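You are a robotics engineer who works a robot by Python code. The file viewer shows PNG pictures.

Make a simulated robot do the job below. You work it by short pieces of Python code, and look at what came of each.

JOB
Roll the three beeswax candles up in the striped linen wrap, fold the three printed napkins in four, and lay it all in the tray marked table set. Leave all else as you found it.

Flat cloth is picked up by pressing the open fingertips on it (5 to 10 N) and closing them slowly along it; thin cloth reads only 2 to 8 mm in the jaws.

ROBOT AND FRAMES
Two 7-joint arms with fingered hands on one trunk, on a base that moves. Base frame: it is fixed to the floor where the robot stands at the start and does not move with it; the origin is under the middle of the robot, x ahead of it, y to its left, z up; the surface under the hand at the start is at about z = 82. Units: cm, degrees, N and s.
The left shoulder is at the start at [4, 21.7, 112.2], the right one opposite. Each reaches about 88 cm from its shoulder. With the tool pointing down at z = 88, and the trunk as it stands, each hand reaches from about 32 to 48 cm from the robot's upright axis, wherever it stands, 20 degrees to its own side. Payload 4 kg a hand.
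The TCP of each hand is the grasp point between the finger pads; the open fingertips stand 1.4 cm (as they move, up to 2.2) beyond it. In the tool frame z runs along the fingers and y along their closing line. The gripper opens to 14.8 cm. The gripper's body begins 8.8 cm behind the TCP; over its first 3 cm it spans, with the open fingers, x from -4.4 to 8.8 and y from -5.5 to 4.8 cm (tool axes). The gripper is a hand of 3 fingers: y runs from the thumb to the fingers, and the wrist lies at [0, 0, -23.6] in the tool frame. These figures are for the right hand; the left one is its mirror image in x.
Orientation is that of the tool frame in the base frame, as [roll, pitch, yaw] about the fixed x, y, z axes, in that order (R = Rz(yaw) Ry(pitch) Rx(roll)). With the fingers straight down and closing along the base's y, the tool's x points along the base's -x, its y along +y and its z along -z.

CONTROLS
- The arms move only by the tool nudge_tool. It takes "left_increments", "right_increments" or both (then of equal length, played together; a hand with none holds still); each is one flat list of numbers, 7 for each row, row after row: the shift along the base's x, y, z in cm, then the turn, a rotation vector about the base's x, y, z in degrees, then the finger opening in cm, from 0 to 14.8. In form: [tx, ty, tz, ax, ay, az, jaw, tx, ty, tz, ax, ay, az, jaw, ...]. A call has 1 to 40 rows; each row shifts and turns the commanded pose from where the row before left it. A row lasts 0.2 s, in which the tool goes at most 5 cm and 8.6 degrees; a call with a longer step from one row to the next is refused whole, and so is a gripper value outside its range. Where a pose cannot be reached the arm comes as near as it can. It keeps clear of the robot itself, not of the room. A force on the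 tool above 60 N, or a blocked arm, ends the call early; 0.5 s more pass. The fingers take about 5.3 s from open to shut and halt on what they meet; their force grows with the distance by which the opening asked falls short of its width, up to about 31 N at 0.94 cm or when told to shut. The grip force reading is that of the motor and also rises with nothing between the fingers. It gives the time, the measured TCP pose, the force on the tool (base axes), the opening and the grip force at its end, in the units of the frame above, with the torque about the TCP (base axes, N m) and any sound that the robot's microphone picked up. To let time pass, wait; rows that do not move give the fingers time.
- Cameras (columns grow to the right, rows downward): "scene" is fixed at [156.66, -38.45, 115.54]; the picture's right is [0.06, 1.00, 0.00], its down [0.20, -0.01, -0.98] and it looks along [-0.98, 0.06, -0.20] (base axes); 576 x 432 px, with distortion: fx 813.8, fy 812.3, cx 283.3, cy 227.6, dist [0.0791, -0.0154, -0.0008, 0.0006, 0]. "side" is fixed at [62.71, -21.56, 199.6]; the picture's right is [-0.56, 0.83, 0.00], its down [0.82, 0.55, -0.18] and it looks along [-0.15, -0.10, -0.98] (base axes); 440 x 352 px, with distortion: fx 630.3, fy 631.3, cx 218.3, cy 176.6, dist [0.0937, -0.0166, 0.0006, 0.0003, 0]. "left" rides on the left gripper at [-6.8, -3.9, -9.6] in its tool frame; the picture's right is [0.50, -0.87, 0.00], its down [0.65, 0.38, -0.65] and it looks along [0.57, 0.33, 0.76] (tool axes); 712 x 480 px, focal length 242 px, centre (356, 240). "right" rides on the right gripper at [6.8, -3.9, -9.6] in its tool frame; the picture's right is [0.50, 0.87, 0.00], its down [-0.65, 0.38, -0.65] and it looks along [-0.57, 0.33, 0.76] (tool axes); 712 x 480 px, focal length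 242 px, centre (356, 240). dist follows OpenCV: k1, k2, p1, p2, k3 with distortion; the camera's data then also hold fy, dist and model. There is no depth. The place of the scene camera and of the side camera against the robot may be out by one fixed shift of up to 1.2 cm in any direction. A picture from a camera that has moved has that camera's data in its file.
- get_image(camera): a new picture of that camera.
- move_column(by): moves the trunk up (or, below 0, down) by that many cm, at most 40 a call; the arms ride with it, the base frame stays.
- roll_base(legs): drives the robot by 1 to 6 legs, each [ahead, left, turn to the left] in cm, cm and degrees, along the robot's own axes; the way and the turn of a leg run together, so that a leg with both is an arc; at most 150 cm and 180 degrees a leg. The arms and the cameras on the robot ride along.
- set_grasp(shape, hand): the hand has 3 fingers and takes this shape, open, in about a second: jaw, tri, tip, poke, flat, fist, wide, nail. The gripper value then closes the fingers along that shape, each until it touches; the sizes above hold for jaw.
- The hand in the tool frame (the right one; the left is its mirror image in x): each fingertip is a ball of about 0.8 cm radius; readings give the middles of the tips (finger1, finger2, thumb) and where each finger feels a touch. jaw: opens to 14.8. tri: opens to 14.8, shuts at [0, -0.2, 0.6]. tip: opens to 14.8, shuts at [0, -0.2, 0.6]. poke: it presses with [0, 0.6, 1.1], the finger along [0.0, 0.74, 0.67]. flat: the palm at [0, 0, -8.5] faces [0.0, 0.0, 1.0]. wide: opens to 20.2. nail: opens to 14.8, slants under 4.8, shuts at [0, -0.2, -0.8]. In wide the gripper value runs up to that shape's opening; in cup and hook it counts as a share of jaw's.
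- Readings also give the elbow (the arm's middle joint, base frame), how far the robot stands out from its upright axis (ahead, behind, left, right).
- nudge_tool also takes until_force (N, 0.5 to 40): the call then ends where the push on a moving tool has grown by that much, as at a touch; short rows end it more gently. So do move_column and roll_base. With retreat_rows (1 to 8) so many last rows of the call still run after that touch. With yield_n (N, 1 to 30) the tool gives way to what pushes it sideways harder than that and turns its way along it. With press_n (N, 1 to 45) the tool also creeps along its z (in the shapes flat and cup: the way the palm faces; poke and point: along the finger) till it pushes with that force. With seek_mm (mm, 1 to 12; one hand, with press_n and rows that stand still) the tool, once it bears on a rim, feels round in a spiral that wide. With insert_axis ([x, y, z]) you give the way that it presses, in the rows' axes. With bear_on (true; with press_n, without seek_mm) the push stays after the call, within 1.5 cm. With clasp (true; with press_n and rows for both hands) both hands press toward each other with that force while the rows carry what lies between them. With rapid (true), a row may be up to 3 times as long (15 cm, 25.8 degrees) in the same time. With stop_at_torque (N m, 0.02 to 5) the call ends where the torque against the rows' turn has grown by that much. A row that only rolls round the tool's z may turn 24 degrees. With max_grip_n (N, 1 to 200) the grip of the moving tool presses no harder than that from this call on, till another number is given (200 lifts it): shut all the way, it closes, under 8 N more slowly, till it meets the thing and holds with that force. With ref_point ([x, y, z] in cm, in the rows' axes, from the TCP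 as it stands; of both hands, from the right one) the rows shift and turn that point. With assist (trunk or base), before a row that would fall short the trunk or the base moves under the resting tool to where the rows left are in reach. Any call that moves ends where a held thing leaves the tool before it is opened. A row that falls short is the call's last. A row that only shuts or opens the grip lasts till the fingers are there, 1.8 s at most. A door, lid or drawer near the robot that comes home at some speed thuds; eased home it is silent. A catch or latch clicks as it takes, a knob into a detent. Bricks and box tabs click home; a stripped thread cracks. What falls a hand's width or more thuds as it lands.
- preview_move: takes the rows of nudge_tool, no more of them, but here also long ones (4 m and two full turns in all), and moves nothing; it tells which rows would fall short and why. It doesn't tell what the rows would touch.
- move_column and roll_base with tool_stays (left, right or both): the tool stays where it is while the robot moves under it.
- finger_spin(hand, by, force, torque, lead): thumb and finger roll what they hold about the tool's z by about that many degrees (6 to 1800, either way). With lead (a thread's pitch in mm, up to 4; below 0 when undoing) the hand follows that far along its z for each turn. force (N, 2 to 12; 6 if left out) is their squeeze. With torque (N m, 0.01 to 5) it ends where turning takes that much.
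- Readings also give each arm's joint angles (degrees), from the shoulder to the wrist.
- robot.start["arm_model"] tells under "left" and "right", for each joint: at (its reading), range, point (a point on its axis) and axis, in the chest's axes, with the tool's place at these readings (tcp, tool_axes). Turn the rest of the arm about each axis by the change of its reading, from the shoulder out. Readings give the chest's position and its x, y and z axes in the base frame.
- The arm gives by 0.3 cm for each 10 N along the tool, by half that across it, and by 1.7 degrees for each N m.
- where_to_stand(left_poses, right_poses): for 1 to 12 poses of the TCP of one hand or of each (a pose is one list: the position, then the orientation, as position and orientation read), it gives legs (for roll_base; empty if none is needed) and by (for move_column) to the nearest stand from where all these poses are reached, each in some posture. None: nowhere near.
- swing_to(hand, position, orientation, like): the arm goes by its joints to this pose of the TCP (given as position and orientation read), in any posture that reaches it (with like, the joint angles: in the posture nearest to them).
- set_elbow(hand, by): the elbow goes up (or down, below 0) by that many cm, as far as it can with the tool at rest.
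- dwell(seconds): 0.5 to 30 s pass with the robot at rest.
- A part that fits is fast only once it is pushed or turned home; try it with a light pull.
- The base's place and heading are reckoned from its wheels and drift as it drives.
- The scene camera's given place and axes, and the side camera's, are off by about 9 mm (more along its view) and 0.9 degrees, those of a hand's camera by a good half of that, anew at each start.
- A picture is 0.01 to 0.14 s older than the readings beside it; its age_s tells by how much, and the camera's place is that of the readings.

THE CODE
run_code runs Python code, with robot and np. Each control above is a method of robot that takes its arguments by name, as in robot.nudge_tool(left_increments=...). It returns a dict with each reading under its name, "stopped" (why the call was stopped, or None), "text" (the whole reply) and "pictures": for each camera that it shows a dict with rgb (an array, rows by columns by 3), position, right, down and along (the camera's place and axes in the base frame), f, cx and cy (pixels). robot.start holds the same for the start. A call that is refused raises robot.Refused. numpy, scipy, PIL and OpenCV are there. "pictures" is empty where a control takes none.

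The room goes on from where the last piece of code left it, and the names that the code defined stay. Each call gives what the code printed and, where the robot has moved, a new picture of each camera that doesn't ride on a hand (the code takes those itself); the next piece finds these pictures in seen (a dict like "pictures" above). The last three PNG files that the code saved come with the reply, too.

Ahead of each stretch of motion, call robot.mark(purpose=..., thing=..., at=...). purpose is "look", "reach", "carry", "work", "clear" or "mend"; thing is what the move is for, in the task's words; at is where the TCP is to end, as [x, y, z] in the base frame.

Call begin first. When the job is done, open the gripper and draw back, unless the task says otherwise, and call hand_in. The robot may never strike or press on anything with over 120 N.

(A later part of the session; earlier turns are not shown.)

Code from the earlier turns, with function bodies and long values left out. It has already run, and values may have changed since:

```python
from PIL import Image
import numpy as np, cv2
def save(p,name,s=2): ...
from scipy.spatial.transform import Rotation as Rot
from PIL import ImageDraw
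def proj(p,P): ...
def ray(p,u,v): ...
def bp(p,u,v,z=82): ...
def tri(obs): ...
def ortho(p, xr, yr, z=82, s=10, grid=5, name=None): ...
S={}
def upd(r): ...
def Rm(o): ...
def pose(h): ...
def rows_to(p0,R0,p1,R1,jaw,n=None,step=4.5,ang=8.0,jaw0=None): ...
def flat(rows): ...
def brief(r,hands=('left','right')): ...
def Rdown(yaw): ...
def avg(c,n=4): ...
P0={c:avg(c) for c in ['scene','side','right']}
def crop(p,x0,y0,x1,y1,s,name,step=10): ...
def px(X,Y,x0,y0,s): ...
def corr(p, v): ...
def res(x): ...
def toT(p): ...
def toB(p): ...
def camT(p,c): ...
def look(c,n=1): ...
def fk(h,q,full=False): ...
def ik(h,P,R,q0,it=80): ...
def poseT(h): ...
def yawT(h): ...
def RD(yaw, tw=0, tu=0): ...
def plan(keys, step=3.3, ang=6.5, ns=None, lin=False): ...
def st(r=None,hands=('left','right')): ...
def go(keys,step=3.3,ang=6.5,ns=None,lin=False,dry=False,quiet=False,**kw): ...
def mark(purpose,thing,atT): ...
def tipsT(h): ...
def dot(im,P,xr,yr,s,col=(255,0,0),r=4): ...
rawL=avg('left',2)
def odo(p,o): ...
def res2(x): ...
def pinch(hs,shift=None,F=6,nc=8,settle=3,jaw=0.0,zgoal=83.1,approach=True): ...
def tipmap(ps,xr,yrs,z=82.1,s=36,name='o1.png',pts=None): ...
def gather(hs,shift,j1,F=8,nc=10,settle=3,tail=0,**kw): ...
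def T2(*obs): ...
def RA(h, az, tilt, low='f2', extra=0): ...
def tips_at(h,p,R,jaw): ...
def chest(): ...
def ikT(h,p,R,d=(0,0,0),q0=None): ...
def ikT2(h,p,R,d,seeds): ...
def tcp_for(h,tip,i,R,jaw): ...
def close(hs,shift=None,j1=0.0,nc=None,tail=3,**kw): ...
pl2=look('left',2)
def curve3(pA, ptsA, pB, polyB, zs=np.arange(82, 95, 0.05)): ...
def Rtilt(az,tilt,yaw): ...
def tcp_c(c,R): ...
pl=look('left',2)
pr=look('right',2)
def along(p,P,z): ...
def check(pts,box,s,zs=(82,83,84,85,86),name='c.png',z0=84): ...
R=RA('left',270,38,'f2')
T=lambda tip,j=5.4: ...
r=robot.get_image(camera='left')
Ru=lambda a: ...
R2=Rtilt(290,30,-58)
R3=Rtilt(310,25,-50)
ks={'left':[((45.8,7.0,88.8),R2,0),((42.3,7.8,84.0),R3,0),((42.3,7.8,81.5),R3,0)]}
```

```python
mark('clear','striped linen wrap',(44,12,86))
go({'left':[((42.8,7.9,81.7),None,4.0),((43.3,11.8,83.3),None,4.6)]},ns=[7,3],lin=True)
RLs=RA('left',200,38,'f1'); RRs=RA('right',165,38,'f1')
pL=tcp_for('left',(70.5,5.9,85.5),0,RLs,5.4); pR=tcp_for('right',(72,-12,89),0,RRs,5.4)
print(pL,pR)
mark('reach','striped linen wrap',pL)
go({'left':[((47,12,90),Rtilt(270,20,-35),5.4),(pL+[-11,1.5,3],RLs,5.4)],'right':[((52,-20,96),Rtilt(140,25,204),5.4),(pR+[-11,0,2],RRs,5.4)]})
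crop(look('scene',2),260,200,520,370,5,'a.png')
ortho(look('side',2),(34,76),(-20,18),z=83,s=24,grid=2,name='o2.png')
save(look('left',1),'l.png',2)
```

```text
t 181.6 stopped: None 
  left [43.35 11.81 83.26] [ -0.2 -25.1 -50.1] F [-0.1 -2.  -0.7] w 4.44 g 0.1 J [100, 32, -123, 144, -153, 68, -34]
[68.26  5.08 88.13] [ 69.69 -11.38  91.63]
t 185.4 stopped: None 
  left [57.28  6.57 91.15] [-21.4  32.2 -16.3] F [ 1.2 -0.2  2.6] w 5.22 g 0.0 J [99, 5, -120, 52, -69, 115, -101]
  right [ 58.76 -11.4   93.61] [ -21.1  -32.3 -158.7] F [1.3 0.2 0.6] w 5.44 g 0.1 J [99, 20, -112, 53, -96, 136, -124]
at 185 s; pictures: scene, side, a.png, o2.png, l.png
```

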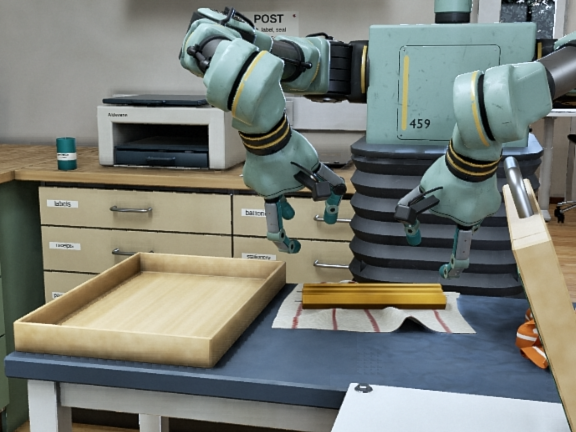

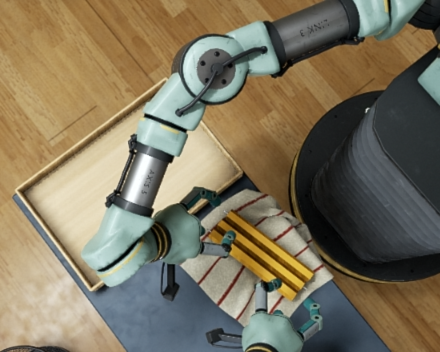

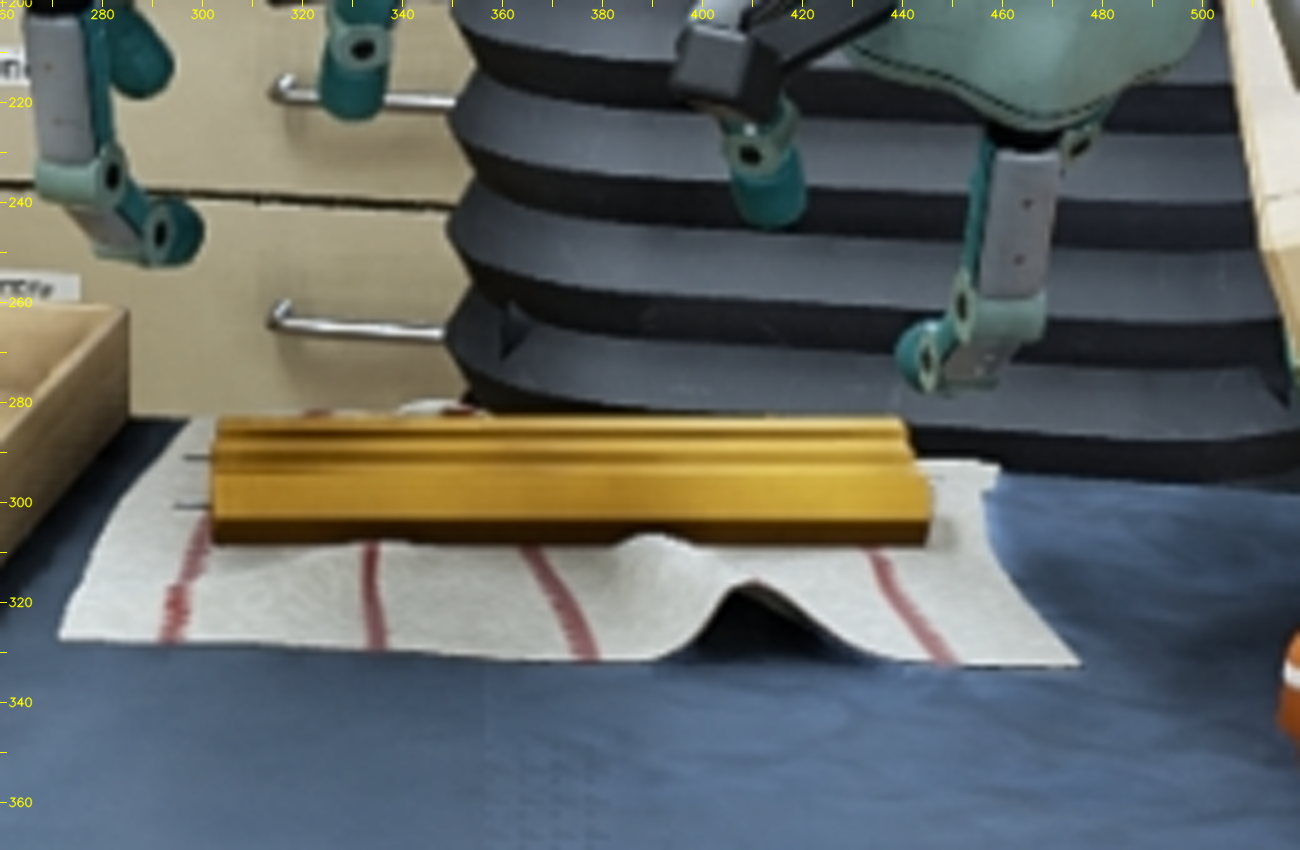

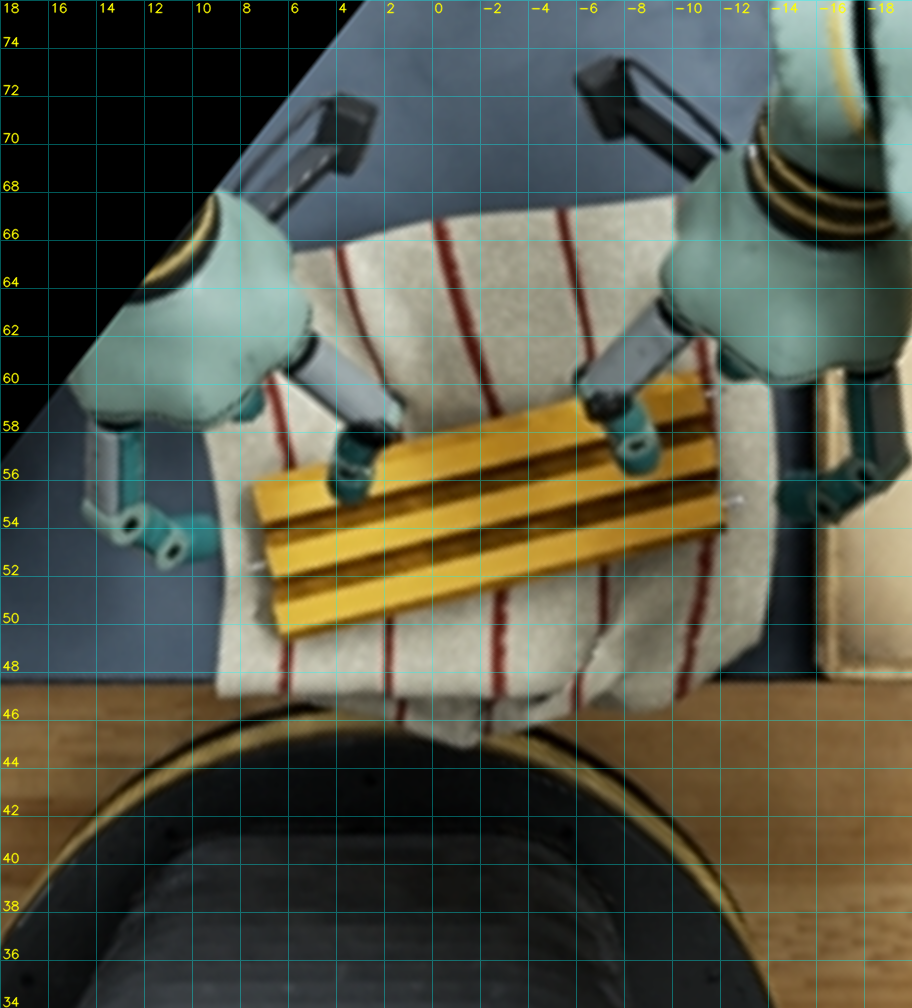

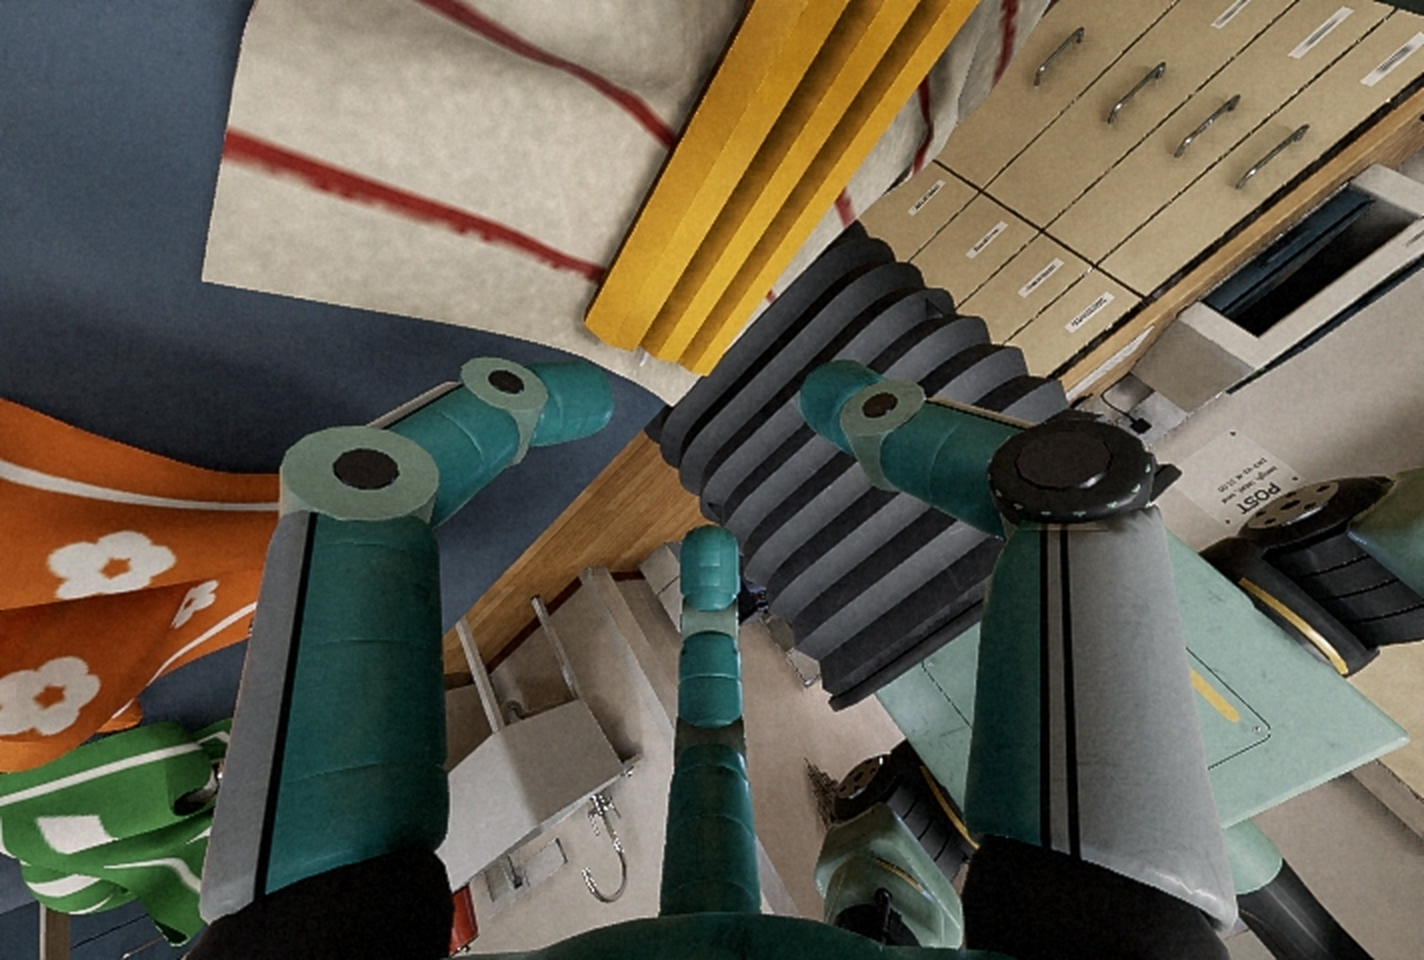

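```python
ps=look('scene',1)
c=np.array(ps['position']); d=ray(ps,510,158); print(c,d)
for w in (85,90,95,100,110): print(w,(c+d*(w-c[0])/d[0]).round(1))
print([k for k in ['P0','pl1','pl2','rawL','rawR'] if k in globals()])
save(look('right',1),'r.png',2)
```

```text
[161.44  10.4  114.99] [-0.99  0.04 -0.12]
85 [ 85.   13.3 106. ]
90 [ 90.   13.1 106.5]
95 [ 95.   12.9 107.1]
100 [100.   12.7 107.7]
110 [110.   12.4 108.9]
['P0', 'pl1', 'pl2', 'rawL', 'rawR']
at 185 s; pictures: r.png
```

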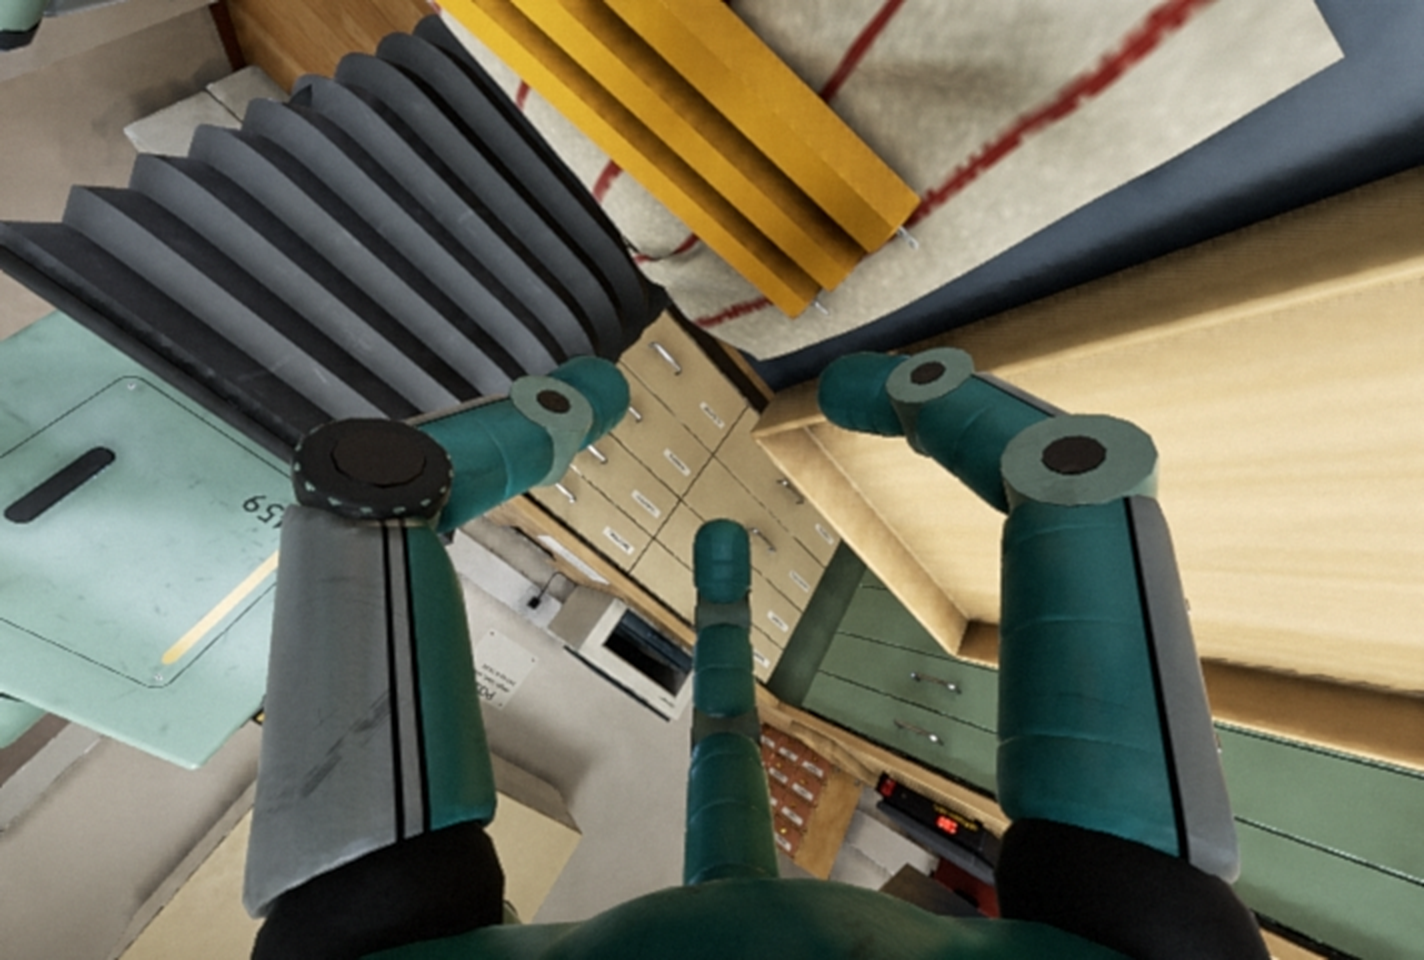

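```python
def showray(p,name,s=2):
    im=Image.fromarray(p['rgb']).resize((p['rgb'].shape[1]*s,p['rgb'].shape[0]*s),Image.BICUBIC); dr=ImageDraw.Draw(im); n=0
    for (uu,vv,col) in [(510,158,(255,0,255)),(530,240,(255,255,0)),(570,380,(0,255,255))]:
        d=ray(ps,uu,vv)
        for w in range(80,145,5):
            uv=proj(p,c+d*(w-c[0])/d[0])
            if np.all(np.isfinite(uv)) and 0<uv[0]<p['rgb'].shape[1] and 0<uv[1]<p['rgb'].shape[0]:
                X,Y=uv*s; dr.ellipse([X-3,Y-3,X+3,Y+3],fill=col); dr.text((X+5,Y-5),str(w),fill=col); n+=1
    if n: im.save(name)
    return n
print(type(P0),P0.keys() if isinstance(P0,dict) else '')
cand={'pl':pl,'pr':pr}
for k in ['pl1','pl2','rawL','rawR']:
    v=globals()[k]
    print(k,type(v), v.get('position') if isinstance(v,dict) else None)
for k,v in robot.start['pictures'].items():
    if k in('left','right'):
        print(k,showray(camT(v,k),'g_%s.png'%k))
print(showray(pl,'g_pl.png'))
```

```text
<class 'dict'> dict_keys(['scene', 'side', 'right'])
pl1 <class 'dict'> [ 45.94   7.56 127.65]
pl2 <class 'dict'> [76.42  9.16 94.21]
rawL <class 'dict'> [ 65.15   4.85 111.67]
rawR <class 'dict'> [ 53.21 -46.47  97.56]
right 22
left 0
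0
at 185 s; pictures: g_right.png
```

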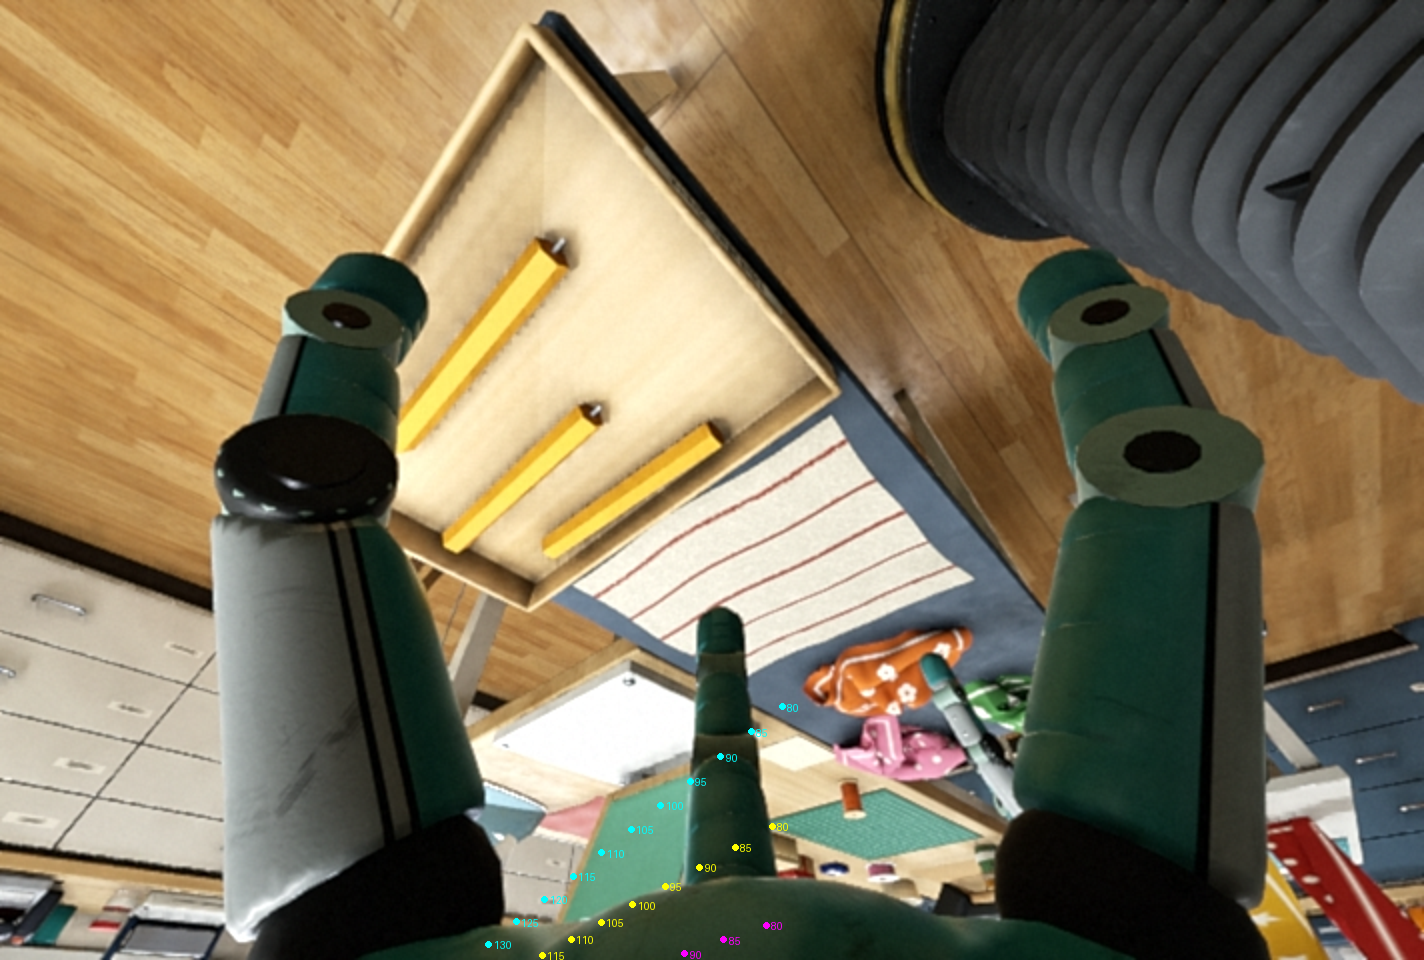

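```python
p0r=camT(robot.start['pictures']['right'],'right')
print(tri([(ps,351,383),(p0r,635/2,660/2)]))
print(tri([(ps,363,387),(p0r,628/2,680/2)]))
save(pl2,'g.png',2)
print(showray(pl2,'g2.png'), showray(camT(rawL,'left'),'g3.png'))
```

```text
(array([85.51, -0.58, 82.99]), [0.04, 0.04])
(array([88.33,  0.96, 83.87]), [0.07, 0.07])
0 0
at 185 s; pictures: g.png
```

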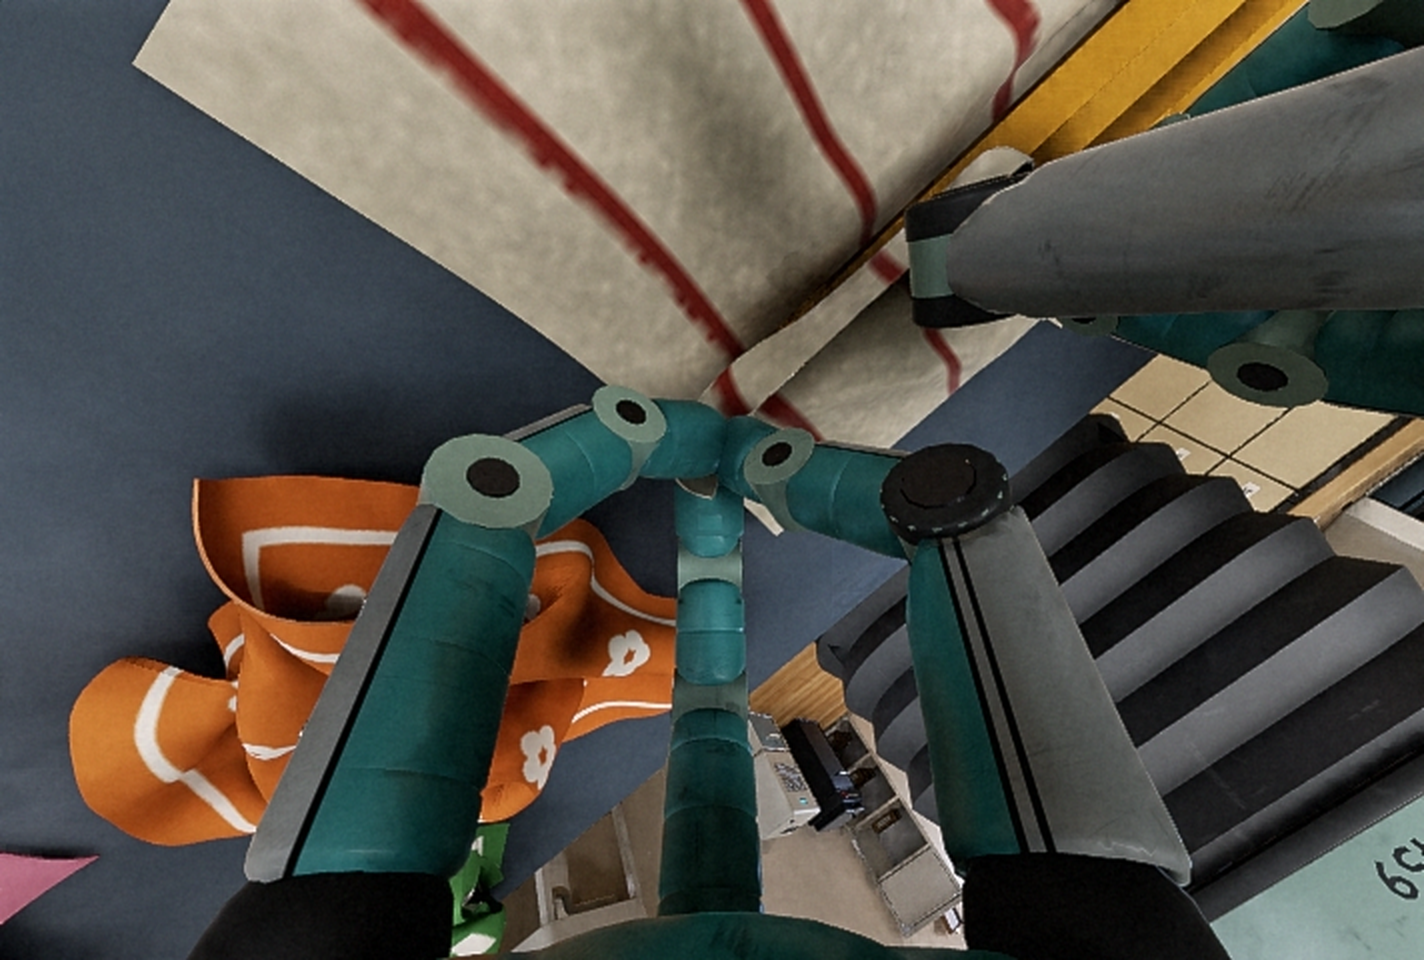

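```python
RLs=RA('left',200,32,'f1'); RRs=RA('right',168,32,'f1')
T=lambda tip,j=5.4:tcp_for('left',tip,0,RLs,j)
mark('reach','striped linen wrap',T((64.3,3.6,82.95)))
r=upd(robot.roll_base(legs=[[8,0,0]],tool_stays='both')); st(r); print(r['robot x, y, heading'])
pR=tcp_for('right',(68.5,-13,88.5),0,RRs,5.4)
go({'left':[(T((65.8,5.4,86.3)),RLs,5.4),(T((67.2,4.6,83.6)),RLs,5.4),(T((66.6,4.4,82.97)),RLs,5.4),(T((64.4,3.65,82.97)),RLs,5.4)],
    'right':[(pR+[-3,0,1],RRs,5.4),(pR,RRs,5.4),(None,None,None),(None,None,None)]},ns=[4,3,1,3])
crop(look('scene',2),260,200,520,370,5,'a.png')
ortho(look('side',2),(38,80),(-20,18),z=83,s=24,grid=2,name='o2.png')
save(look('left',1),'l.png',2)
```

```text
t 188.1 stopped: None 
  left [57.14  6.56 91.11] [-21.4  32.3 -16.4] F [0.7 0.  2.4] w 5.22 g 0.1 J [102, 15, -116, 82, -64, 95, -78]
  right [ 58.53 -11.4   93.56] [ -21.2  -32.3 -158.8] F [ 1.1 -0.4  1.6] w 5.44 g 0.1 J [97, 33, -102, 84, -92, 123, -98]
[16.45, 0.43, -16.9]
t 191.1 stopped: None 
  left [61.92  2.74 85.38] [-17.4  27.4 -14.4] F [ 1.2 -0.4  2.1] w 5.22 g 0.0 J [96, 5, -117, 66, -69, 94, -81]
  right [ 65.91 -12.48  90.87] [ -17.2  -27.3 -157.9] F [ 1.  -0.4  1.2] w 5.44 g 0.1 J [97, 25, -108, 64, -97, 125, -114]
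at 191 s; pictures: scene, side, a.png, o2.png, l.png
```

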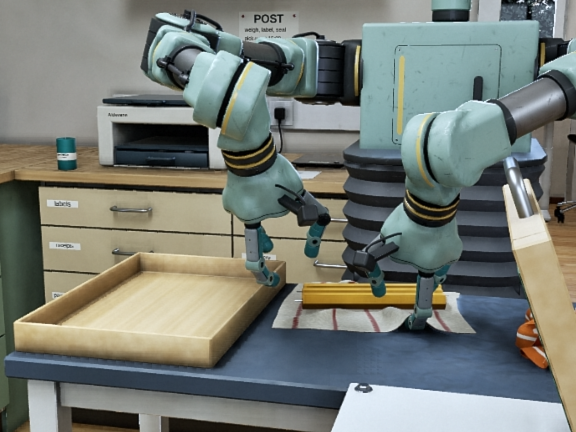

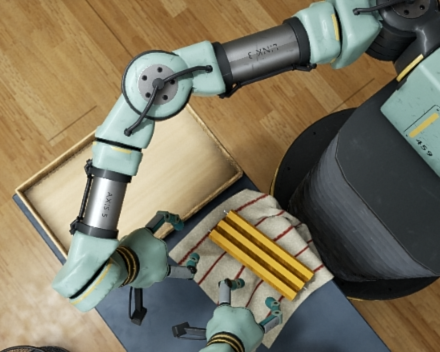

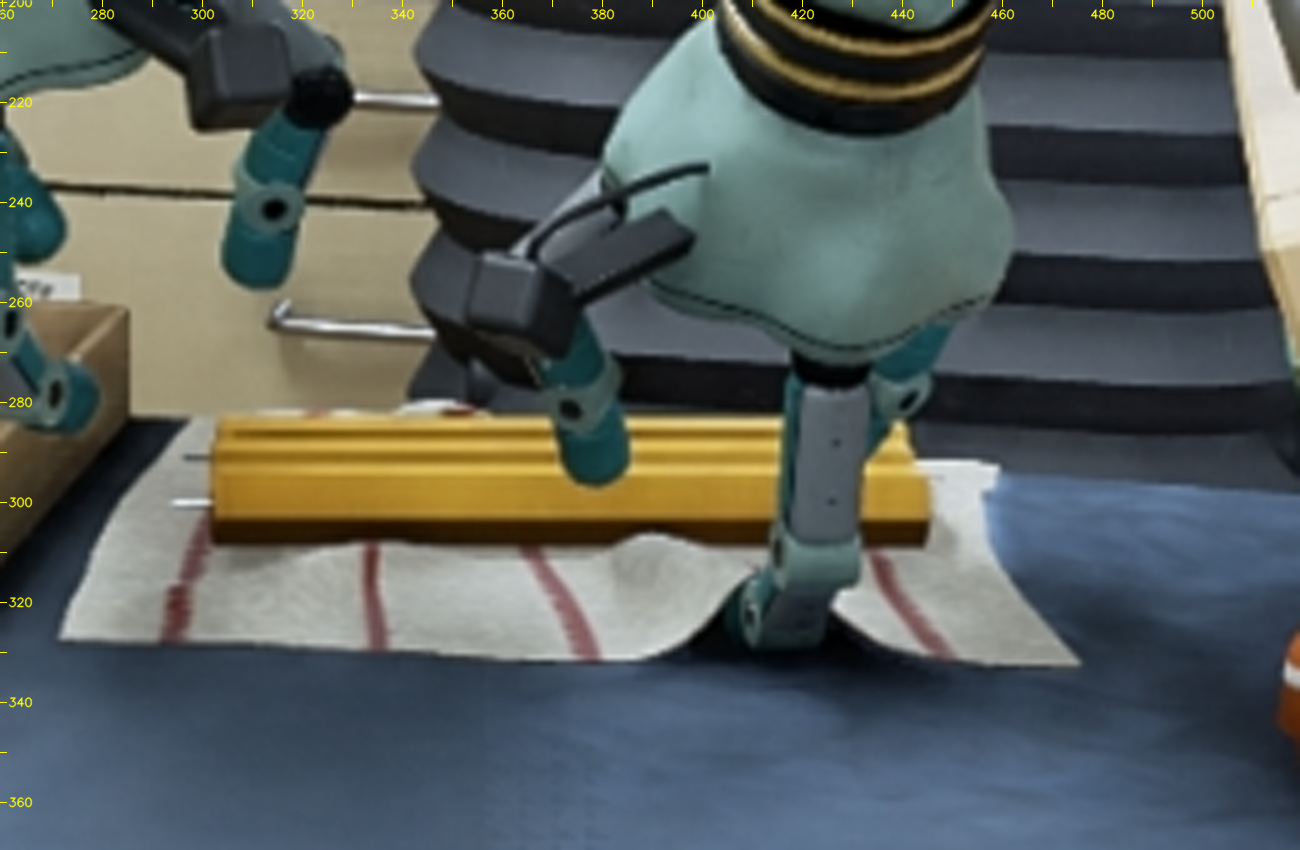

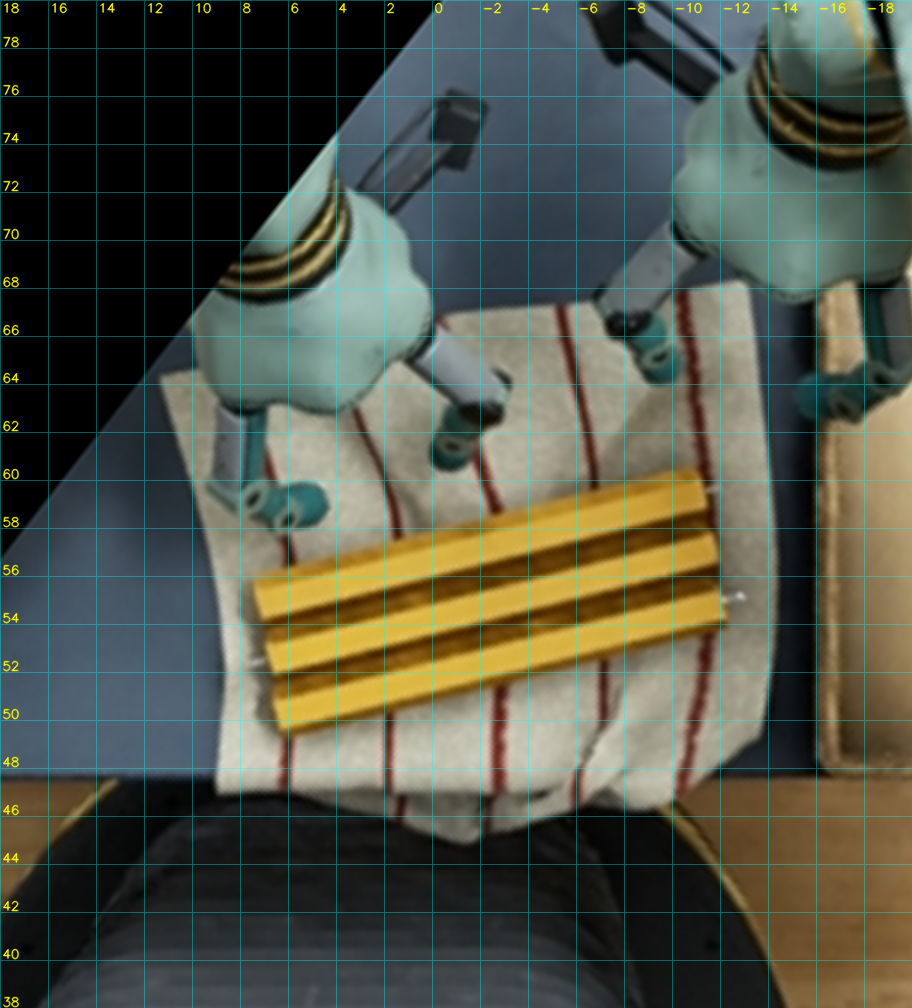

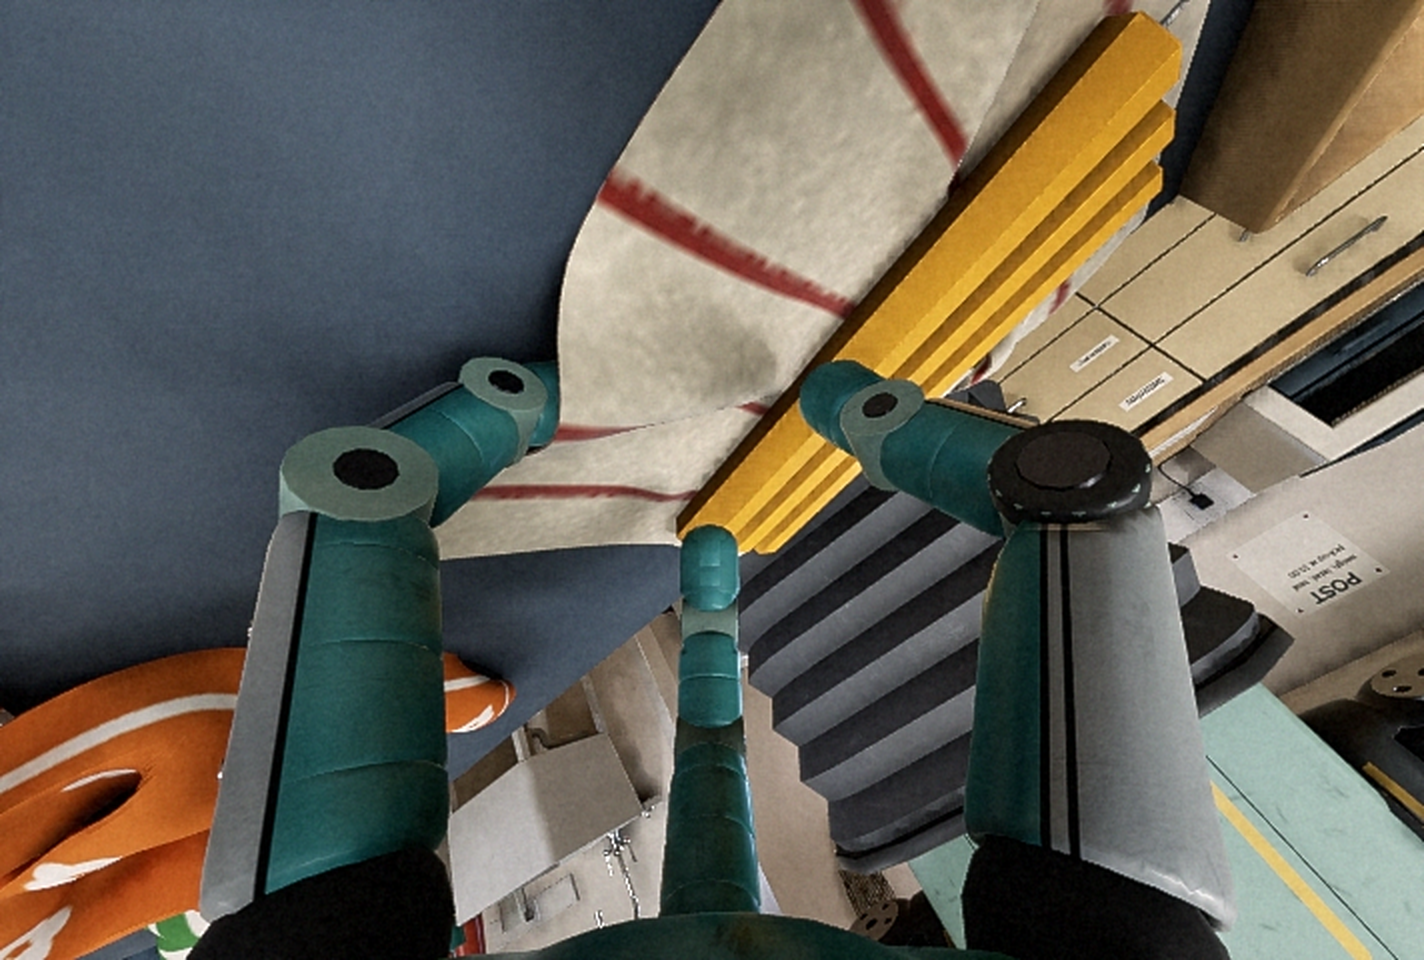

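```python
go({'left':[(T((63.9,5.3,83.05)),RLs,5.4)]},ns=[2],quiet=True)
r=close(['left'],{'left':[1.1,0.4,0.0]},nc=9)
crop(look('scene',2),260,200,520,370,5,'a.png')
save(look('left',1),'l.png',2)
```

```text
t 195.9 stopped: None 
  left [62.51  4.77 85.37] [-17.4  27.4 -14.4] F [1.2 0.2 2.8] w 0.0 g 31.3 J [97, 7, -118, 67, -70, 95, -84]
left [[-1.05, 0.31, 0.94], [0.11, 0.59, 0.66], [-0.07, -0.28, 0.4]] None [62.49  4.78 84.6 ]
at 196 s; pictures: scene, side, a.png, l.png
```

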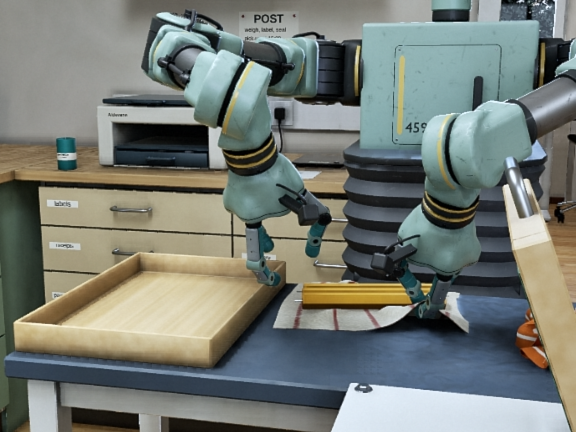

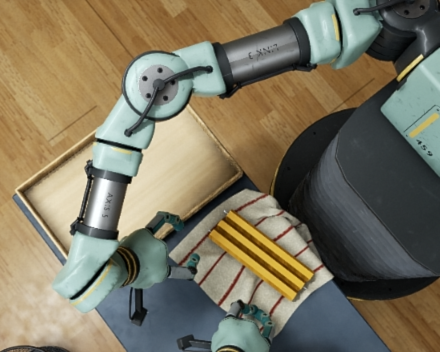

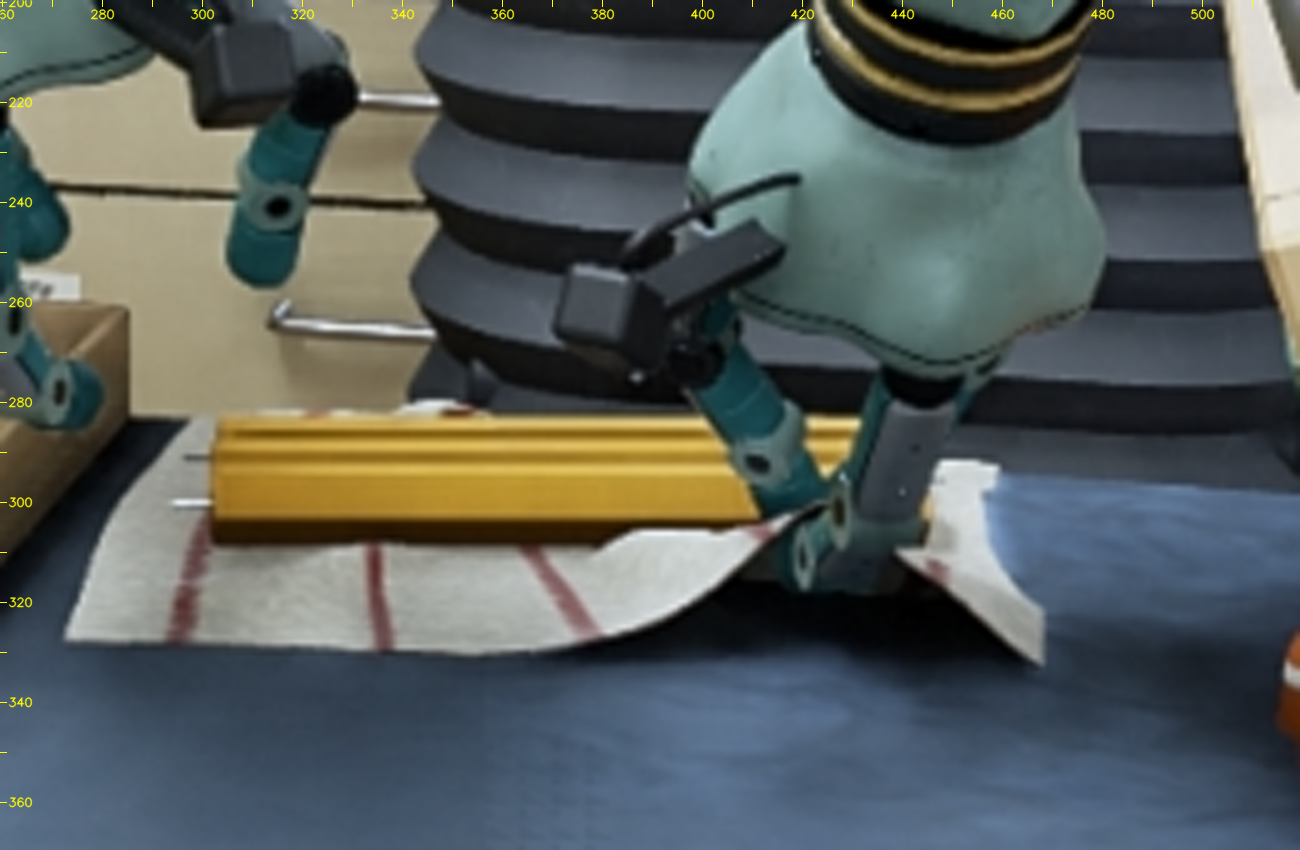

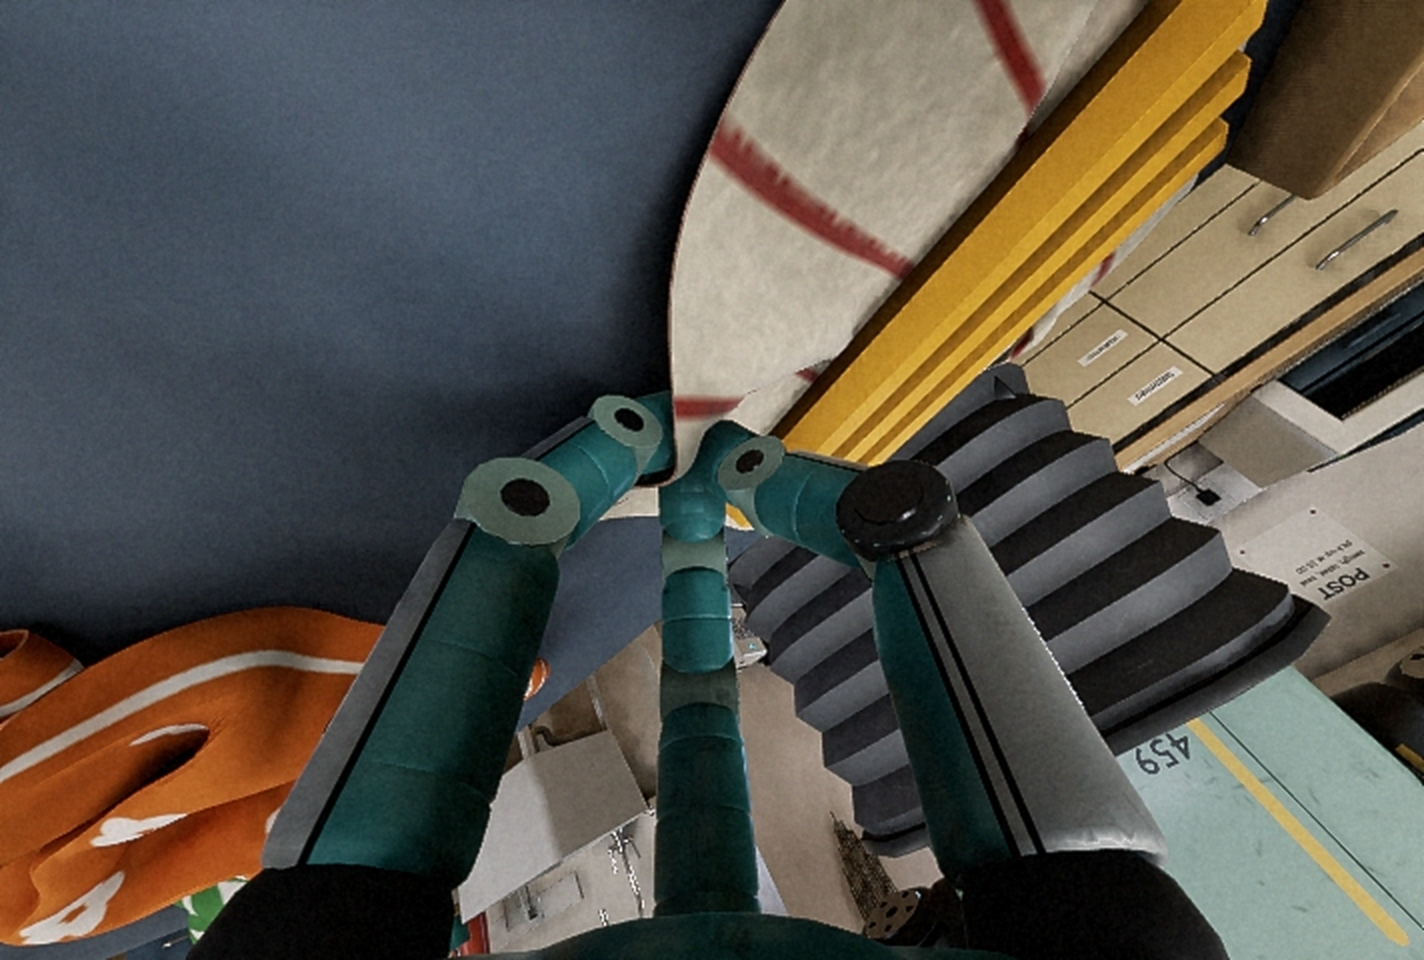

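```python
mark('work','striped linen wrap',(63.8,5,88.6))
R20=RA('left',200,20,'f1')
go({'left':[((67.7,5.2,85.3),R20,0),((66.6,5.2,87.2),R20,0),((63.8,5.2,88.6),RA('left',205,15,'f1'),0)]},ns=[6,2,3])
crop(look('scene',2),260,200,520,370,5,'a.png')
ortho(look('side',2),(38,80),(-20,18),z=83,s=24,grid=2,name='o2.png')
save(look('right',1),'r.png',2)
```

```text
t 198.6 stopped: None 
  left [63.79  5.19 88.66] [-7.8 12.7 -5.8] F [ 0.9 -0.5  2.2] w 0.0 g 30.7 J [107, 10, -119, 83, -76, 80, -59]
at 201 s; pictures: scene, side, a.png, o2.png, r.png
```

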